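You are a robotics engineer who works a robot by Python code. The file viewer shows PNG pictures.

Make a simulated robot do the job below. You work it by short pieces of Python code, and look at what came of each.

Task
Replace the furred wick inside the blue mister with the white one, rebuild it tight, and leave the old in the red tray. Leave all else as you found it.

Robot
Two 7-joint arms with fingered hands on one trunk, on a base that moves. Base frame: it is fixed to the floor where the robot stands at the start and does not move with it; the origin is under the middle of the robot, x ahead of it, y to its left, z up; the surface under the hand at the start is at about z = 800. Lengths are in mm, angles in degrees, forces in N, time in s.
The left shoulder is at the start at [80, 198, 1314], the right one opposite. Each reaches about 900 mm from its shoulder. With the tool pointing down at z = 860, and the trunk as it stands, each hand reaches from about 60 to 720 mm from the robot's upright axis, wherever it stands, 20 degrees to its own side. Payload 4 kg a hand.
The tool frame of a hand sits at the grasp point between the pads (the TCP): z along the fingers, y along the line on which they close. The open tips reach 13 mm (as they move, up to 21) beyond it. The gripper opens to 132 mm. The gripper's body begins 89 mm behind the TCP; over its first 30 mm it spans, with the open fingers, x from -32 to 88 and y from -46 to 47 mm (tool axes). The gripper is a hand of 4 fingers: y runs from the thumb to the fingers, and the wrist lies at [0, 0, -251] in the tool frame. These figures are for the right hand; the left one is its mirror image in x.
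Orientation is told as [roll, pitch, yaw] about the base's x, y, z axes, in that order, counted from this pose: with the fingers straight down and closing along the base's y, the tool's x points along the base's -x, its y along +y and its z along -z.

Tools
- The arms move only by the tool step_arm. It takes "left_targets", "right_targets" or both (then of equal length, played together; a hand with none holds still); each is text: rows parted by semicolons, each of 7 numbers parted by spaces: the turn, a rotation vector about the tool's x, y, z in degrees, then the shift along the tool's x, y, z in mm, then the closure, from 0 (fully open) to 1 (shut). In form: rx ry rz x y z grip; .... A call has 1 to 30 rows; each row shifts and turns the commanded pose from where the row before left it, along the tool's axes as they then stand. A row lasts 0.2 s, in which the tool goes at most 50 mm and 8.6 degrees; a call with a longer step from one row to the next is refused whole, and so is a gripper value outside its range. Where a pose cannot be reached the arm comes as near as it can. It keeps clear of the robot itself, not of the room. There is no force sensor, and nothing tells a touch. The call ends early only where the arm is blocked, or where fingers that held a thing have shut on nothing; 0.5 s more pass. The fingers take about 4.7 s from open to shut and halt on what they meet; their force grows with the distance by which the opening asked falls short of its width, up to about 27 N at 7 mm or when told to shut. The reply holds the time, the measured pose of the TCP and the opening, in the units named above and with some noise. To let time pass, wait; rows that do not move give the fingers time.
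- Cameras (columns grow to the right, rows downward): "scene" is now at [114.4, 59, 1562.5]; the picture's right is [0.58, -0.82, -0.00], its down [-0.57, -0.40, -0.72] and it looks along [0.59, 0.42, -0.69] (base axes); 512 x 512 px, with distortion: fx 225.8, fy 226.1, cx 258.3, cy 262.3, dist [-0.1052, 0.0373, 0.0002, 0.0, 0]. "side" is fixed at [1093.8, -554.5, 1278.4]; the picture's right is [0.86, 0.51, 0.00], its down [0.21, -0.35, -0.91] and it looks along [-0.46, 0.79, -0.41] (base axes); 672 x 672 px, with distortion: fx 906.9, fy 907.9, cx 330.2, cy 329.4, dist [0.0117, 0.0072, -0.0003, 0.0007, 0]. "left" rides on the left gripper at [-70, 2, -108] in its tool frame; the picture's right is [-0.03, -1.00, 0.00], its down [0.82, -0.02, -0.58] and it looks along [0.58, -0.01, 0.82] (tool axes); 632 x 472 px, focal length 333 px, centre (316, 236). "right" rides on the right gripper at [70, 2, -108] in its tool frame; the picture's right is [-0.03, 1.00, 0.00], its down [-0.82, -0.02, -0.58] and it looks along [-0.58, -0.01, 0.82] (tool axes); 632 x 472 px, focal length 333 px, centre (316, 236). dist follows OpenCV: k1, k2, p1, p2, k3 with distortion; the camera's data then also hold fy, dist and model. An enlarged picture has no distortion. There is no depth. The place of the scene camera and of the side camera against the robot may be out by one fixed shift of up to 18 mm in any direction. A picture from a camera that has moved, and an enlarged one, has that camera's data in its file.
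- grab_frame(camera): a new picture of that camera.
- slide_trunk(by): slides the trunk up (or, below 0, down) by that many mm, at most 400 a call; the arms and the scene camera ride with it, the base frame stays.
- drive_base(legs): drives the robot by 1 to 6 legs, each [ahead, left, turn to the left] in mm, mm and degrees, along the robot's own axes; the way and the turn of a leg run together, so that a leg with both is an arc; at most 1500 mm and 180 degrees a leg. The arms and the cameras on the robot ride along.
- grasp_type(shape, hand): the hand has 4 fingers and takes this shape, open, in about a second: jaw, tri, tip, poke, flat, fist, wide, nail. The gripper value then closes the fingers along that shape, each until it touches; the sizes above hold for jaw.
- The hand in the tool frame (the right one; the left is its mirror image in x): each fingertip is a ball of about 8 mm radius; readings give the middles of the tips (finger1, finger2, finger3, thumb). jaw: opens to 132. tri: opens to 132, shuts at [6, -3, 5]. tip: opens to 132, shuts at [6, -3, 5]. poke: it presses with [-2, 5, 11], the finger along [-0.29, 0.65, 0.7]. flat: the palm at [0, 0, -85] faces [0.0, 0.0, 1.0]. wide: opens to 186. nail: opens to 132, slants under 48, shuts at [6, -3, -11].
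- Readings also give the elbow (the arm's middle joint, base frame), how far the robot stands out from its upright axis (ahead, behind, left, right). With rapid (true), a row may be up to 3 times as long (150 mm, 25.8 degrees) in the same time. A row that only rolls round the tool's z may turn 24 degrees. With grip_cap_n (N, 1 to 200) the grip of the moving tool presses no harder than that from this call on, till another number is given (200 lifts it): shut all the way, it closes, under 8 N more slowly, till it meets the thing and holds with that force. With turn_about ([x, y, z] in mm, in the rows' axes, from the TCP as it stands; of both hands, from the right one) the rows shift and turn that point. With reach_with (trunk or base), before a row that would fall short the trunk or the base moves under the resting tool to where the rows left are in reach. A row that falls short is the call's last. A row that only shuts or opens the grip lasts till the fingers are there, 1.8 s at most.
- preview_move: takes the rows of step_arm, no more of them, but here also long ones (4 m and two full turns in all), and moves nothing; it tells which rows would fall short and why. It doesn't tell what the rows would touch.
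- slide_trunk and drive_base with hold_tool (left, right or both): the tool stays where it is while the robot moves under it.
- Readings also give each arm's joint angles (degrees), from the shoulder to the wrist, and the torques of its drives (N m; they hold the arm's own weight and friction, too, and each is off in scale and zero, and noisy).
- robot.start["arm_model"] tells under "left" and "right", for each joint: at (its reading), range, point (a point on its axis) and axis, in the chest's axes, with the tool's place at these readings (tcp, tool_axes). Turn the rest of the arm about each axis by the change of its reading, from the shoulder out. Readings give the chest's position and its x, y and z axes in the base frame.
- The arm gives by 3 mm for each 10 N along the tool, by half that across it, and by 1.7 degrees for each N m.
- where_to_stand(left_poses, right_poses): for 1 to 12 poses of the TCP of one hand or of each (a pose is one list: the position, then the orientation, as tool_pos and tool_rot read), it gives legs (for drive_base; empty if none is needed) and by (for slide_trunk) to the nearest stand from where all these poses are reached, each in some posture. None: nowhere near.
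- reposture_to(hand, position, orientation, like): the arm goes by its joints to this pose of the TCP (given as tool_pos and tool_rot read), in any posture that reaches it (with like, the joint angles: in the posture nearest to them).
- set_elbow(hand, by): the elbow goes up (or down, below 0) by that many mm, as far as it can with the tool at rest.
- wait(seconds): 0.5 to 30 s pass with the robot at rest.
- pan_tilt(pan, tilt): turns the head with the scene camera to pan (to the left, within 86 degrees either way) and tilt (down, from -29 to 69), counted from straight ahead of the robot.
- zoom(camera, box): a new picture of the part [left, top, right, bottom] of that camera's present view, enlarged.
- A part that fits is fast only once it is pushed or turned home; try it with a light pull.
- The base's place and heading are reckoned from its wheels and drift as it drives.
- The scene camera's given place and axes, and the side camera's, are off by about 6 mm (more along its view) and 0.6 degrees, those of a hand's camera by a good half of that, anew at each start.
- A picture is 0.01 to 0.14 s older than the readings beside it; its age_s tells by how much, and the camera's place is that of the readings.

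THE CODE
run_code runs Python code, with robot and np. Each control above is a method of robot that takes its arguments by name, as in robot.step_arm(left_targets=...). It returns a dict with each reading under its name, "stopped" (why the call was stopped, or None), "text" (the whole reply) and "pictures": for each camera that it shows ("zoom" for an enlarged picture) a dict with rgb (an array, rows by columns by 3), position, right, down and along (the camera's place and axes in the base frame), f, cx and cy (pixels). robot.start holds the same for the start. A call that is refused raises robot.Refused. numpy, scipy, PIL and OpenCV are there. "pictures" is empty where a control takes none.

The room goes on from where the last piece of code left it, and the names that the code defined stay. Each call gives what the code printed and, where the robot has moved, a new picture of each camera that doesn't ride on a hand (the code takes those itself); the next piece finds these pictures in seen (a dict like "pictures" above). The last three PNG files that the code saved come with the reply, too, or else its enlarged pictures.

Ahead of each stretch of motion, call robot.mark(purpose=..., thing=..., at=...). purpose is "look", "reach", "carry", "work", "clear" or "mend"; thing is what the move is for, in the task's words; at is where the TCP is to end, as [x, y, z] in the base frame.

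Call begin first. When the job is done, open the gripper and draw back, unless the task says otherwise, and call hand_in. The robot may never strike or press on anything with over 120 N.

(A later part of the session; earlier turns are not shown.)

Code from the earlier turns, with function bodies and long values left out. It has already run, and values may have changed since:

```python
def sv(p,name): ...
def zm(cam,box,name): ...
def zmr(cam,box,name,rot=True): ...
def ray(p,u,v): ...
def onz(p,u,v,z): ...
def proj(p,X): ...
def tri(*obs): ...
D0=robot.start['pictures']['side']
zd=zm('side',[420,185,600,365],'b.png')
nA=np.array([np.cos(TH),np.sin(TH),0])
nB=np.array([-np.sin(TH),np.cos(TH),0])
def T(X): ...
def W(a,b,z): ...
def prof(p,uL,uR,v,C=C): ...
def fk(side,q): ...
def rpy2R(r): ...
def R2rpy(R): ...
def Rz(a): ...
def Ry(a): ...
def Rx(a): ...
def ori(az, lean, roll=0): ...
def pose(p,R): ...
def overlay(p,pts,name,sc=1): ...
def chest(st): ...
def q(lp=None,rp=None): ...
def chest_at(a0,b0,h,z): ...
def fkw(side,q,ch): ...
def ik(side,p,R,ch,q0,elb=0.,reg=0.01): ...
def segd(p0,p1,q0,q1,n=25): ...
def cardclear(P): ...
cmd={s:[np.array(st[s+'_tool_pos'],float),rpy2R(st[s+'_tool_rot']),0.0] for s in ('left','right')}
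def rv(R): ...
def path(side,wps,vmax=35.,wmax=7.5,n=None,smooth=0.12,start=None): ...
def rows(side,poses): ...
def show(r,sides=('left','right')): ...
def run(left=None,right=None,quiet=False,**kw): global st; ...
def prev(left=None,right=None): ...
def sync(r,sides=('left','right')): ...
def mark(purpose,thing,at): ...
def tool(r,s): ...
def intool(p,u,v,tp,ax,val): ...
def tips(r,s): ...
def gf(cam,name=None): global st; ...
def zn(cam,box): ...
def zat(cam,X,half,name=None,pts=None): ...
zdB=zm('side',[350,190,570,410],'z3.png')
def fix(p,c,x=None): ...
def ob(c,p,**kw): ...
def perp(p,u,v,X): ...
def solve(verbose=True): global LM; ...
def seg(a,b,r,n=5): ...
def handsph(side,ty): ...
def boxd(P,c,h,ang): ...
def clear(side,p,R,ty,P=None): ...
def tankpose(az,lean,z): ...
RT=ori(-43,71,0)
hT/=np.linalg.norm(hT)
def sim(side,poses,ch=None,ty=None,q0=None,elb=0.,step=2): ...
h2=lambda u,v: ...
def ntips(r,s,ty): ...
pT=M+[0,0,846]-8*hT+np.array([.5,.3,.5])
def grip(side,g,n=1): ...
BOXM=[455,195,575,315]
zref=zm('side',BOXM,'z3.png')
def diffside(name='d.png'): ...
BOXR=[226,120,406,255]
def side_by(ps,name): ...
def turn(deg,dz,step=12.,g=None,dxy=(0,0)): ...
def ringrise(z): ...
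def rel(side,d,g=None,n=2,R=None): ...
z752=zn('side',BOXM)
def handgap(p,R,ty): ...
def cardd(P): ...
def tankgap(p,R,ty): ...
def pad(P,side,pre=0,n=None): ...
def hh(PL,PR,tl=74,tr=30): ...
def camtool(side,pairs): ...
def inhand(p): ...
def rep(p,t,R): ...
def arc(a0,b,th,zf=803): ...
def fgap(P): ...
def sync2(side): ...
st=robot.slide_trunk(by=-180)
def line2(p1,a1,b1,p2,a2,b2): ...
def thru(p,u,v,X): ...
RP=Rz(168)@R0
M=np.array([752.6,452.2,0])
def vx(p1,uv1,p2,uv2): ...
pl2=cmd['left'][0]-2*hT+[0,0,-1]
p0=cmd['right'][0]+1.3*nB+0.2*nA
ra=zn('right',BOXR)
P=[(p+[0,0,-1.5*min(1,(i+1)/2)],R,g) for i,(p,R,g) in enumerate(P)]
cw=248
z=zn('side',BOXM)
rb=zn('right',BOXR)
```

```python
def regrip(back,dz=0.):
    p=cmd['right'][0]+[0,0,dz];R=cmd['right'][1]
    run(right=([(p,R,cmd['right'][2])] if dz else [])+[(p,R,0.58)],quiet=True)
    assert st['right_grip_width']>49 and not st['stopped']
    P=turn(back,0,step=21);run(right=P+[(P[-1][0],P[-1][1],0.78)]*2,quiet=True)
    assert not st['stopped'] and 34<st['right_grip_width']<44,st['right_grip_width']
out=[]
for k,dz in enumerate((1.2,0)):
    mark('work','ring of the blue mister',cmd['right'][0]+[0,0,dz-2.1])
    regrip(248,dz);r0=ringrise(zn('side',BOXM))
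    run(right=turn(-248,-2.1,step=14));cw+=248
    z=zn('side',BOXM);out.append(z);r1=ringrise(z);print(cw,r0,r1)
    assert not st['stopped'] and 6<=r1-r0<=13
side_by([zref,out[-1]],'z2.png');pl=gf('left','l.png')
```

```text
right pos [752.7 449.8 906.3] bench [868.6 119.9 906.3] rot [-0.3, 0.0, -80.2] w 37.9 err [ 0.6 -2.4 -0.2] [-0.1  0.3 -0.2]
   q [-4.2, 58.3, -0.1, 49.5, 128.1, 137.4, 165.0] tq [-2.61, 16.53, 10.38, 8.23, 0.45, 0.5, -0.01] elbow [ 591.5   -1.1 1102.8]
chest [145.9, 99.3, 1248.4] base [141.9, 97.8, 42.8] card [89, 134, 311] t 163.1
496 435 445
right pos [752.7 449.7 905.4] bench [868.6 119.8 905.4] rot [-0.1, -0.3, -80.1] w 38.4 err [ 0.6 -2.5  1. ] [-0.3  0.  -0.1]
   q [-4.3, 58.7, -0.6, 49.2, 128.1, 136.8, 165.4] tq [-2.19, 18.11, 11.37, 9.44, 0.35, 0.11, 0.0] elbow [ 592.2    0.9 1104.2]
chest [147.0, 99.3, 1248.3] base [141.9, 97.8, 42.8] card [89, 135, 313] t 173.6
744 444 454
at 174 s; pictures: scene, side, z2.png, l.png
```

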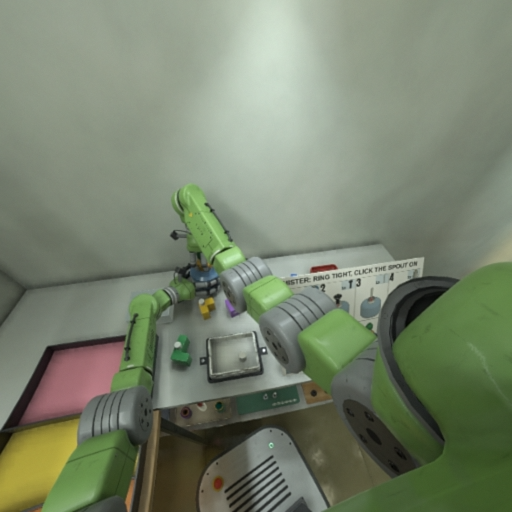

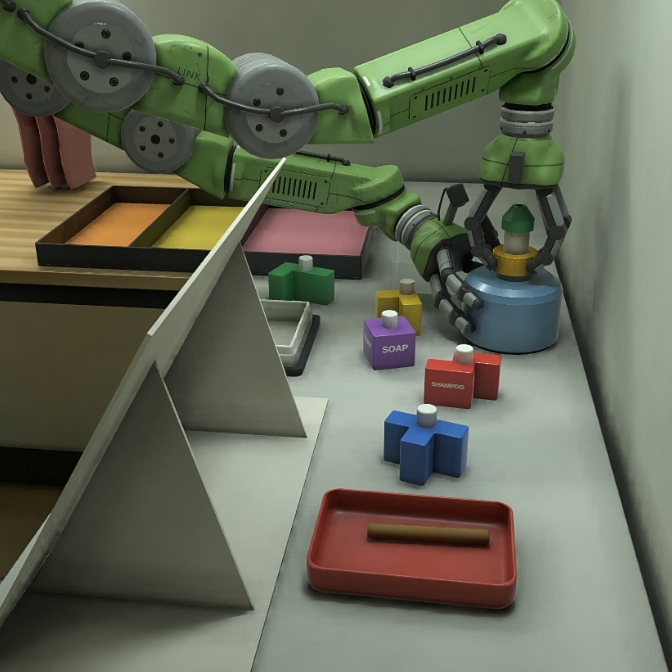

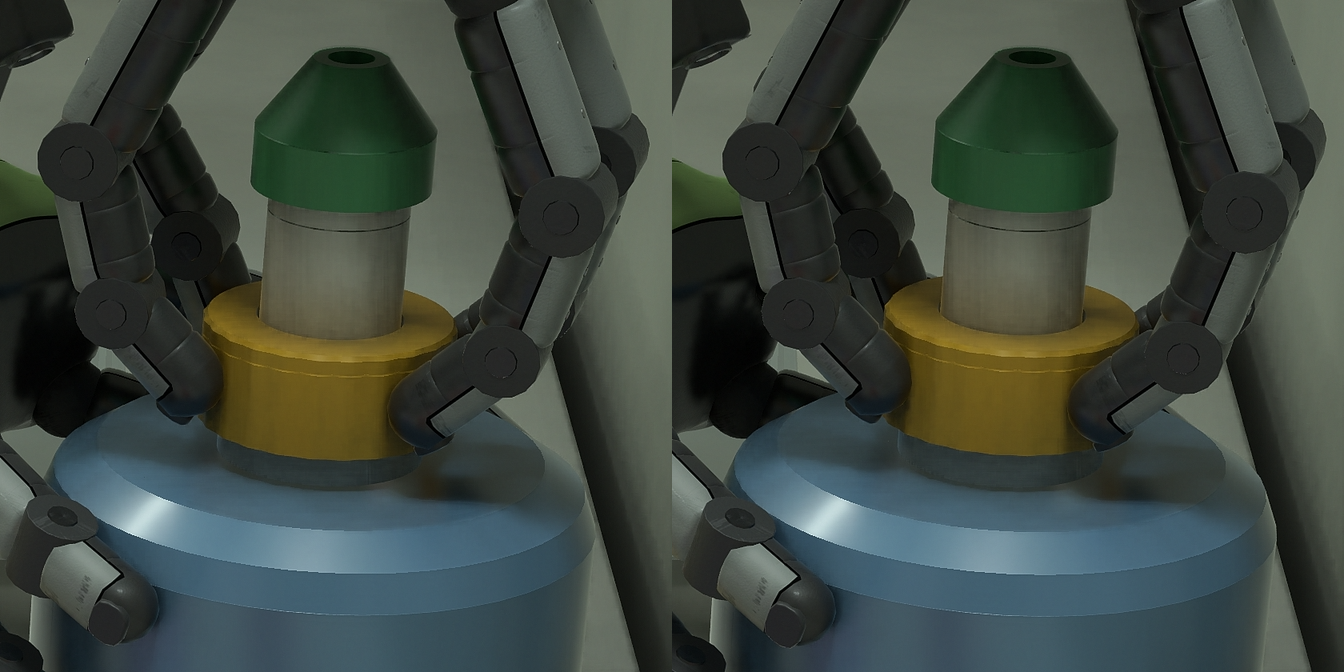

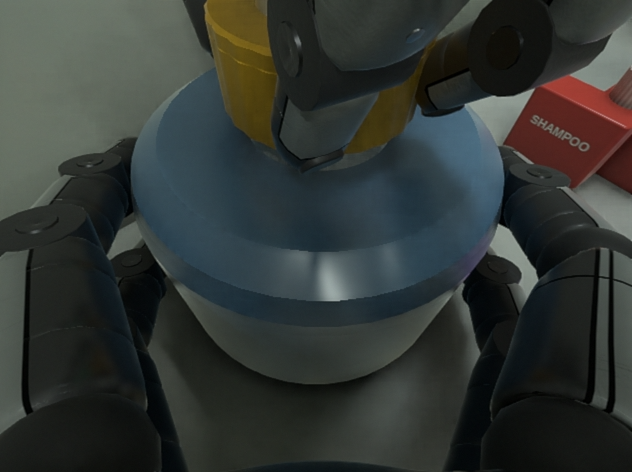

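```python
mark('work','ring of the blue mister',cmd['right'][0]+[0,0,-1.3])
regrip(215);ra=zn('right',BOXR)
run(right=turn(-120,-1.0,step=13,dxy=(0.5,0)));cw+=120
print(cw,st['right_joint torques'][6],ringrise(zn('side',BOXM)))
for i in range(7):
    if abs(st['right_joint torques'][6])>0.3: break
    p,R,g=cmd['right'];run(right=[(p+[0,0,-0.06],Rz(-8)@R,g)],quiet=True);cw+=8
    print(cw,st['right_joint torques'],st['right_tool_rot'],rv(tool(st,'right')[1]@cmd['right'][1].T),st['left_tool_rot'])
rb=zn('right',BOXR);side_by([ra,rb],'z1.png')
z=zn('side',BOXM);side_by([zref,z],'z2.png');pl=gf('left','l.png');print(ringrise(z),st['right_fingertips'])
```

```text
right pos [755.3 451.7 904.3] bench [871.8 120.7 904.3] rot [0.2, -0.2, 15.3] w 38.8 err [ 2.7 -0.5  0.9] [ 0.2 -0.1  0.3]
   q [-4.3, 54.9, 7.9, 43.6, 129.9, 134.4, 71.7] tq [-1.93, 16.05, 9.8, 8.08, 0.37, 1.54, 0.05] elbow [ 588.6   -3.3 1106.8]
chest [147.4, 100.4, 1248.0] base [141.9, 97.8, 42.8] card [91, 135, 313] t 182.8
864 0.05 458
872 [-2.52, 17.51, 10.04, 7.75, 0.5, 1.42, 0.09] [0.1, -0.1, 7.4] [ 0.1 -0.1  0.4] [0.3, -71.0, -20.5]
880 [-2.84, 16.03, 9.64, 7.69, 0.44, 1.4, 0.08] [0.2, 0.0, -0.5] [ 0.2 -0.   0.5] [0.2, -71.0, -20.5]
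888 [-3.3, 17.41, 10.43, 8.48, 0.54, 1.43, 0.23] [0.1, -0.1, -8.7] [ 0.1 -0.1  0.3] [0.2, -71.0, -20.5]
896 [-2.69, 17.5, 10.18, 7.6, 0.64, 1.53, 0.25] [0.0, 0.0, -16.2] [0.  0.  0.8] [0.2, -71.0, -20.6]
904 [-2.92, 16.85, 10.09, 7.99, 0.56, 1.85, 1.09] [0.0, -0.2, -23.8] [-0.1 -0.2  1.2] [0.3, -70.9, -21.4]
460 [[17.7, 25.7, 4.2], [-18.1, 23.6, 4.2], [-18.3, -24.5, 3.3], [18.5, -27.1, 4.4]]
at 187 s; pictures: scene, side, z1.png, z2.png, l.png
```

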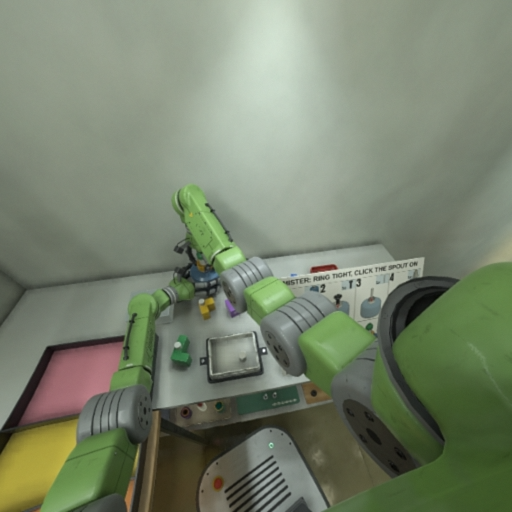

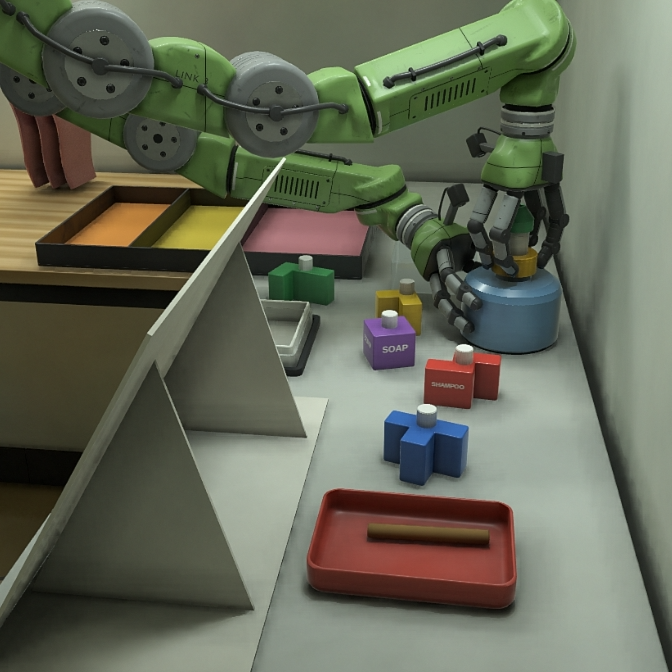

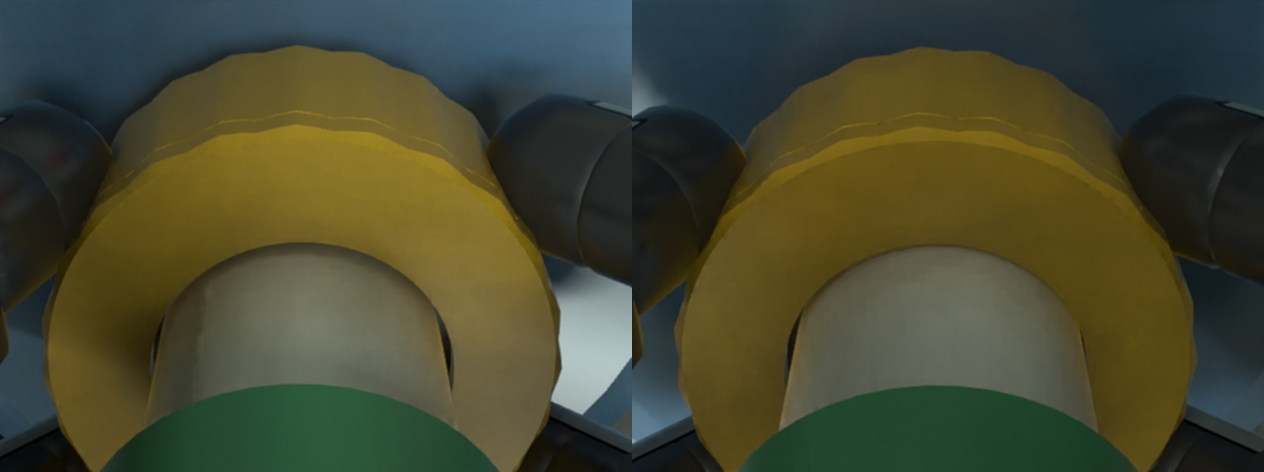

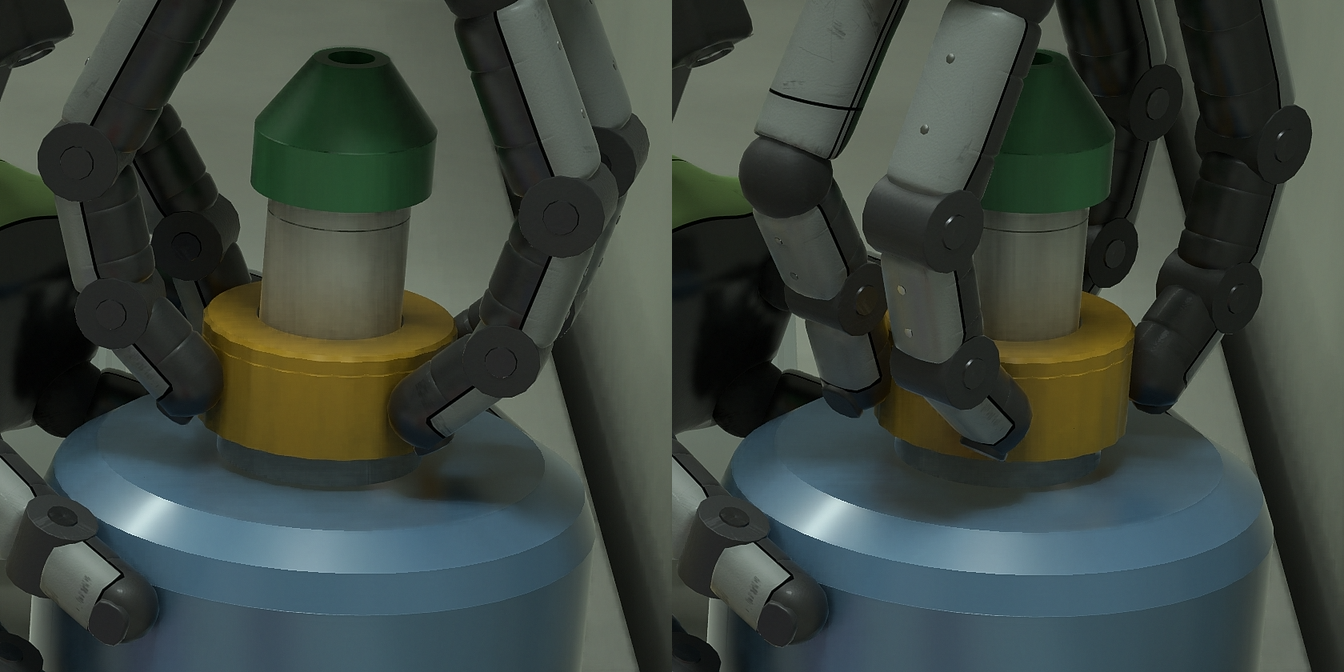

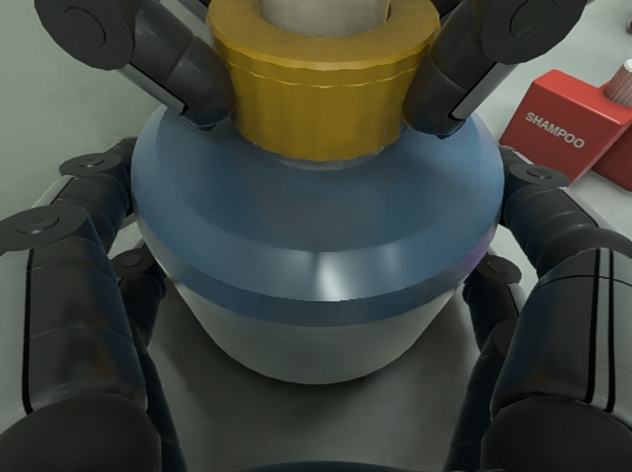

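```python
pr0,Rr,_=cmd['right']
PR=path('right',[(pr0+[0,0,100],Rr,0.45),(W(800,85,1050),Rr,0.2)],vmax=22,start=(pr0,Rr,0.55),smooth=0.15)
PL=path('left',[(pT-27*hT+[0,0,35],RT,0),(pT-105*hT+[0,0,100],RT,0),(pT-190*hT+[0,0,125],RT,0)],start=(cmd['left'][0],RT,0),n=len(PR))
print(hh(PL,PR,tr=45));sim('left',PL,step=1);sim('right',PR,step=2);r=prev(PL,PR)
```

```text
[18, 23, 32, 43, 57, 68, 78, 95, 114, 127, 134]
0 [858.4 132.6 852.8] [-14.   19.   32.6  30.6  86.7 -56.4  21.3] 0.0 [('yel1', 10), ('yel2', 11), ('yelk', 13)]
1 [850.4 140.  868.5] [-13.1  14.7  37.6  33.1  84.9 -58.8  25.7] 0.0 [('yelk', 9), ('yel2', 14), ('yel1', 15)]
2 [838.4 151.3 887.6] [-11.6   9.6  43.3  36.5  83.5 -62.2  30.7] 0.0 [('yelk', 14), ('yel1', 24), ('yel2', 26)]
3 [824.1 164.5 903.9] [ -9.8   4.8  48.2  39.8  83.1 -65.9  34.7] 0.0 [('yelk', 22), ('yel1', 33), ('yel2', 36)]
4 [809.9 177.9 920.2] [ -7.9   0.6  52.4  42.8  83.2 -69.6  38.3] 0.0 [('yelk', 32), ('yel1', 47), ('handle', 47)]
5 [795.6 191.2 936.5] [ -5.9  -3.2  56.3  45.7  83.7 -73.4  41.5] 0.0 [('yelk', 47), ('handle', 54), ('lid', 63)]
6 [779.9 205.8 949.1] [ -3.5  -6.8  59.5  48.3  84.9 -77.3  44.1] 0.0 [('yelk', 60), ('handle', 60), ('lid', 74)]
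7 [762.1 222.4 956.4] [ -0.8 -10.2  62.1  50.8  86.9 -81.2  45.6] 0.0 [('handle', 61), ('yelk', 72), ('lid', 81)]
8 [744.2 239.1 963.6] [  2.2 -13.4  64.4  53.   89.  -85.2  47.1] 0.0 [('handle', 63), ('lid', 88), ('yelk', 89)]
9 [730.8 251.5 969. ] [  4.5 -15.5  66.   54.5  90.9 -88.3  48.2] 0.0 [('handle', 67), ('lid', 94), ('trays', 101)]
10 [724.6 257.4 971.5] [  5.6 -16.4  66.8  55.1  91.7 -89.8  48.8] 0.0 [('handle', 70), ('lid', 96), ('greenk', 100)]
0 [869.5 122.2 910.4] [ -4.5  57.4   3.9  45.7 128.7 136.2 110.9] 0.0 [('card', 21), ('wall', 34), ('yel1', 83)]
2 [869.5 122.2 946.9] [ -4.5  57.9   8.6  44.5 123.  143.9 105.2] 0.0 [('card', 30), ('wall', 34), ('yelk', 106)]
4 [869.5 122.2 988.5] [ -4.6  59.1  14.7  40.5 116.8 151.5  99. ] 0.0 [('wall', 34), ('card', 46), ('yelk', 137)]
6 [ 848.9  111.2 1017. ] [ -4.4  49.5  35.5  32.7 107.4 162.   89.5] 0.0 [('card', 53), ('wall', 54), ('yelk', 155)]
8 [ 817.4   94.3 1038.3] [ -4.1  38.1  61.3  18.7 105.6 164.   87.4] 0.0 [('card', 73), ('wall', 85), ('soapk', 167)]
10 [ 800.   85. 1050.] [ -4.   33.7  72.9  11.6 105.6 164.   87.2] 0.0 [('card', 89), ('wall', 101), ('soapk', 175)]
every row is in reach
left fingertips at the last pose, as now bent (base frame): [[601.0, 577.0, 986.0], [589.0, 579.0, 952.0], [546.0, 461.0, 952.0], [556.0, 455.0, 986.0]]
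right fingertips at the last pose, as now bent (base frame): [[697.0, 422.0, 1046.0], [729.0, 405.0, 1047.0], [709.0, 362.0, 1047.0], [675.0, 374.0, 1046.0]]
at 187 s; pictures: scene, side
```

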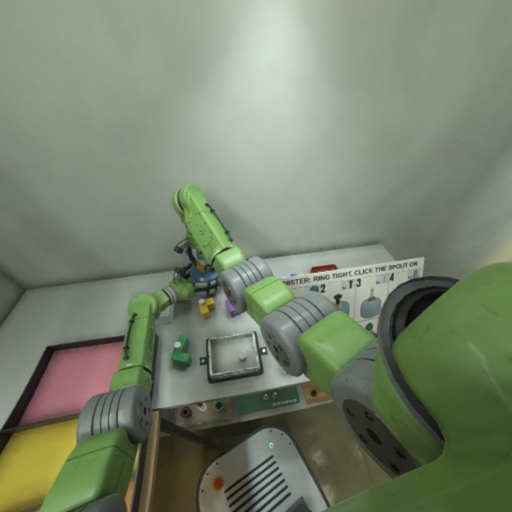

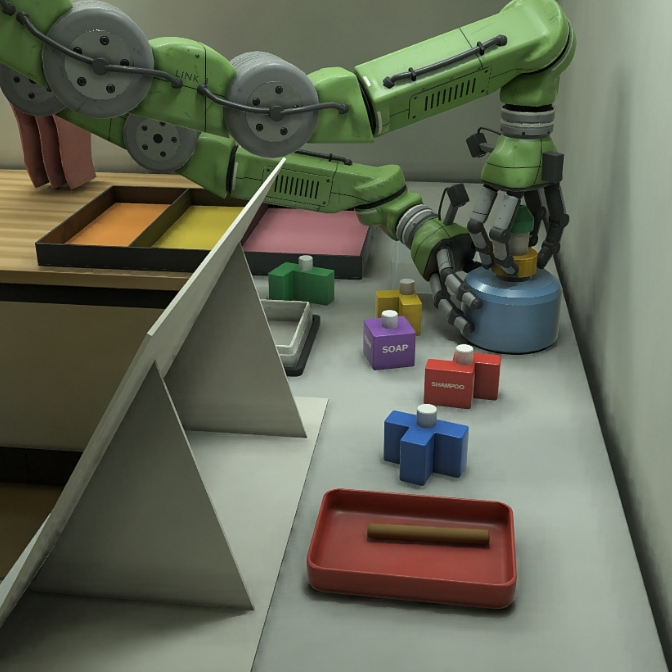

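```python
PR=path('right',[(pr0+[0,0,100],Rr,0.45),(W(800,85,1050),Rr,0.0)],vmax=22,start=(pr0,Rr,0.55),smooth=0.15)
mark('clear','blue mister',PR[-1][0])
run(right=grip('right',0.55,1),quiet=True);assert st['right_grip_width']>52
run(left=grip('left',0.0,1),quiet=True);assert st['left_grip_width']>128
PL2=pad(PL,'left',1);PR2=pad(PR,'right',0,len(PL2))
run(PL2,PR2)
zE=zn('side',[420,185,600,365]);side_by([zd,zE],'z1.png')
zE2=zn('side',[350,190,570,410]);side_by([zdB,zE2],'z2.png')
side_by([D0,gf('side')],'z3.png')
```

```text
left pos [566.1 520.9 973.2] bench [724.6 258.3 973.2] rot [0.2, -71.0, -20.4] w 131.8 err [-0.3  0.9  1.7] [ 0.1 -0.  -0.2]
   q [5.4, -16.5, 67.1, 54.9, 91.6, -89.8, 48.7] tq [-1.19, 9.9, 12.26, 6.53, 0.88, 0.79, 0.08] elbow [ 272.4  292.7 1009.2]
right pos [ 702.6  391.5 1051.6] bench [ 799.7   85.8 1051.6] rot [-0.1, 0.1, -24.8] w 132.1 err [-0.6  0.7  1.6] [-0.   0.1  0.2]
   q [-3.7, 33.7, 72.9, 11.8, 104.9, 165.1, 85.9] tq [-1.14, 12.56, 8.23, 7.04, 0.0, 0.0, -0.02] elbow [ 530.6  -27.7 1190.4]
chest [143.9, 99.6, 1247.9] base [141.9, 97.8, 42.8] card [155, 166, 289] t 192.8
at 193 s; pictures: scene, side, z1.png, z2.png, z3.png
```

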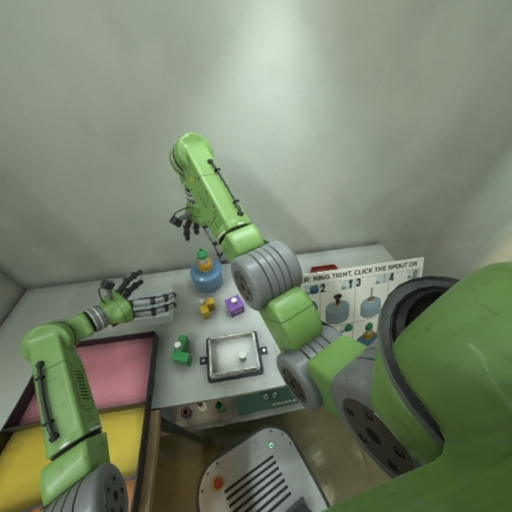

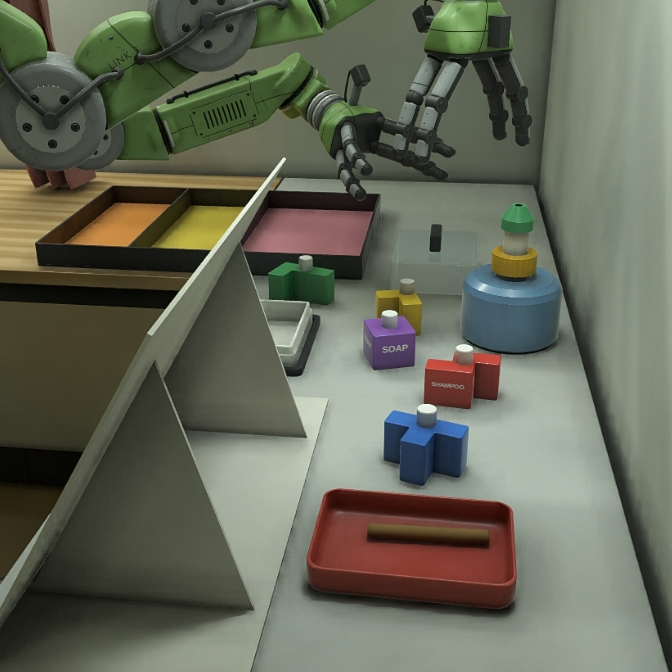

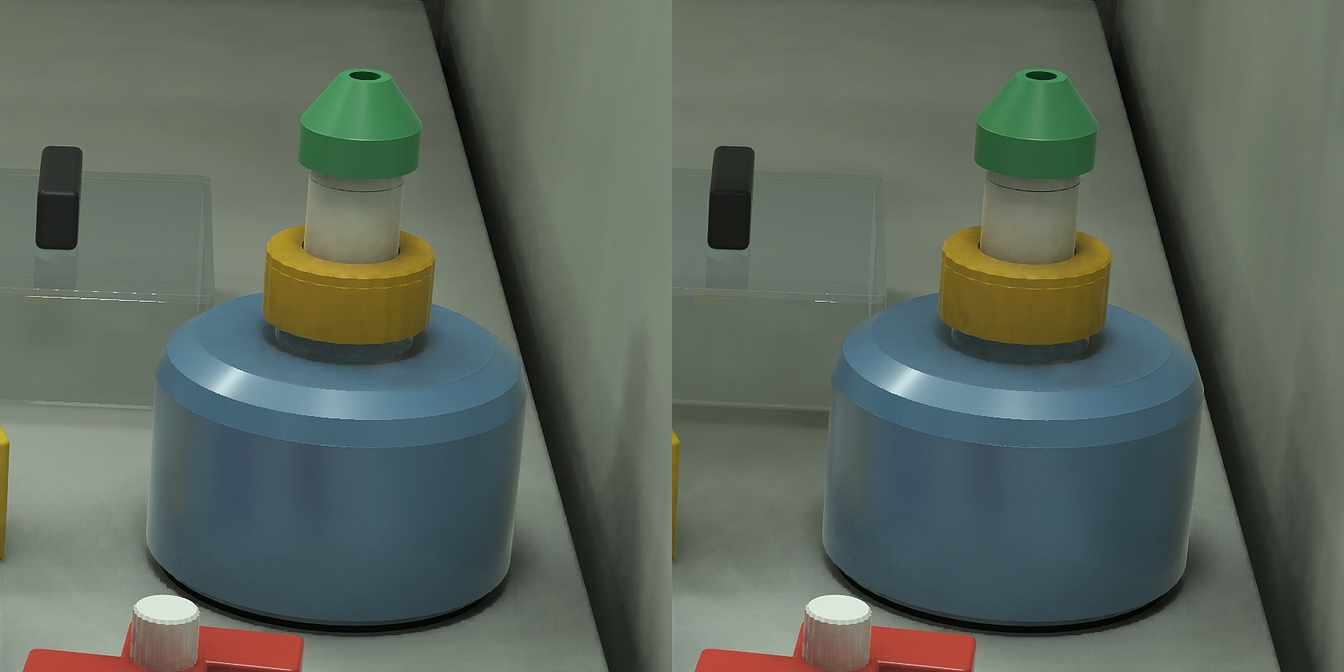

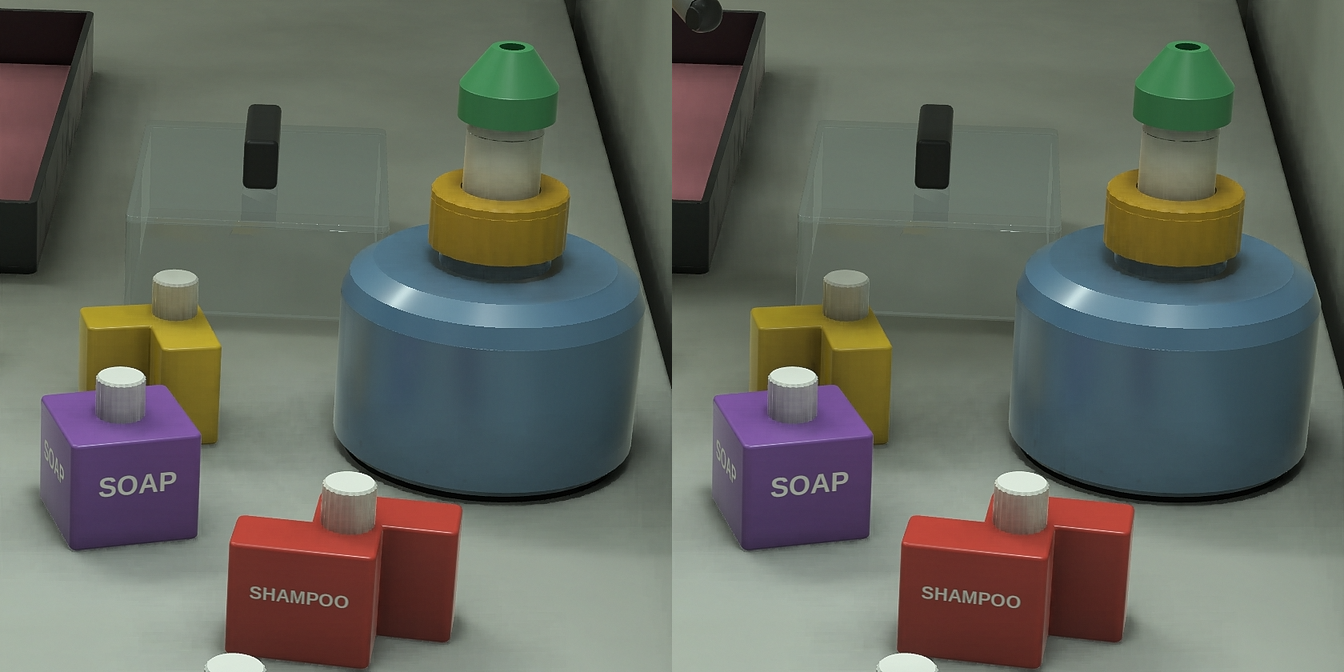

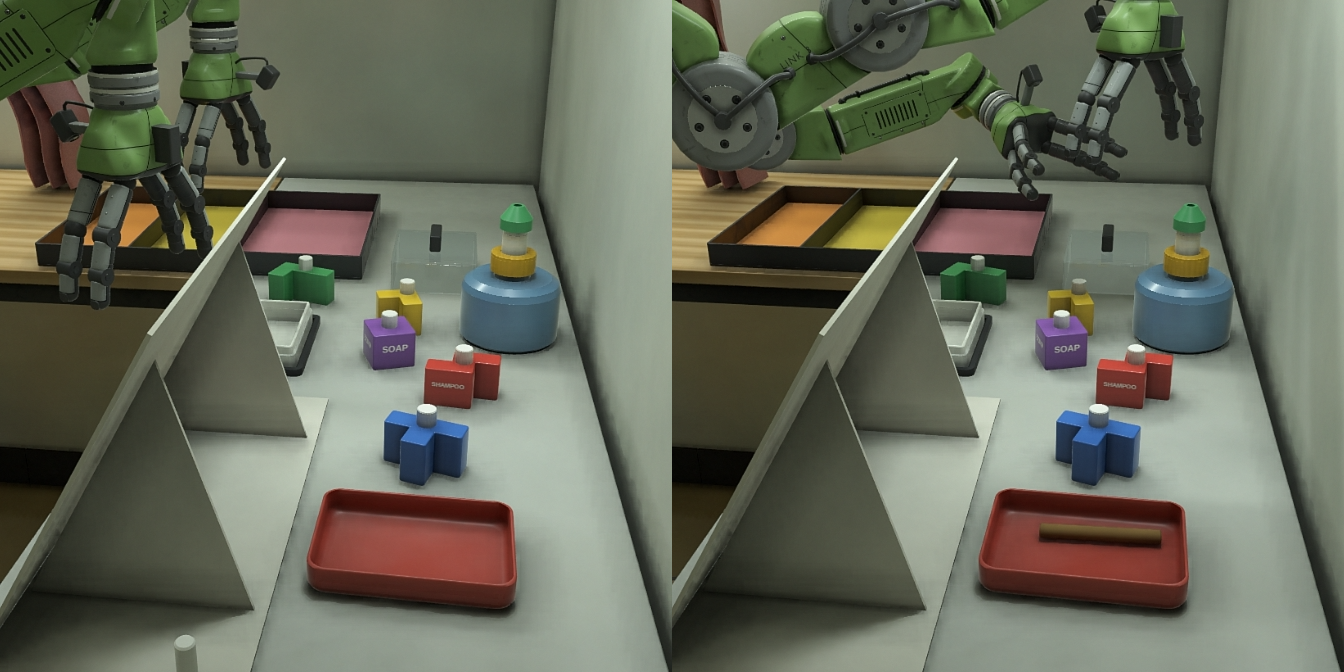

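Request:
hand_in()

```text
Handed in.
```

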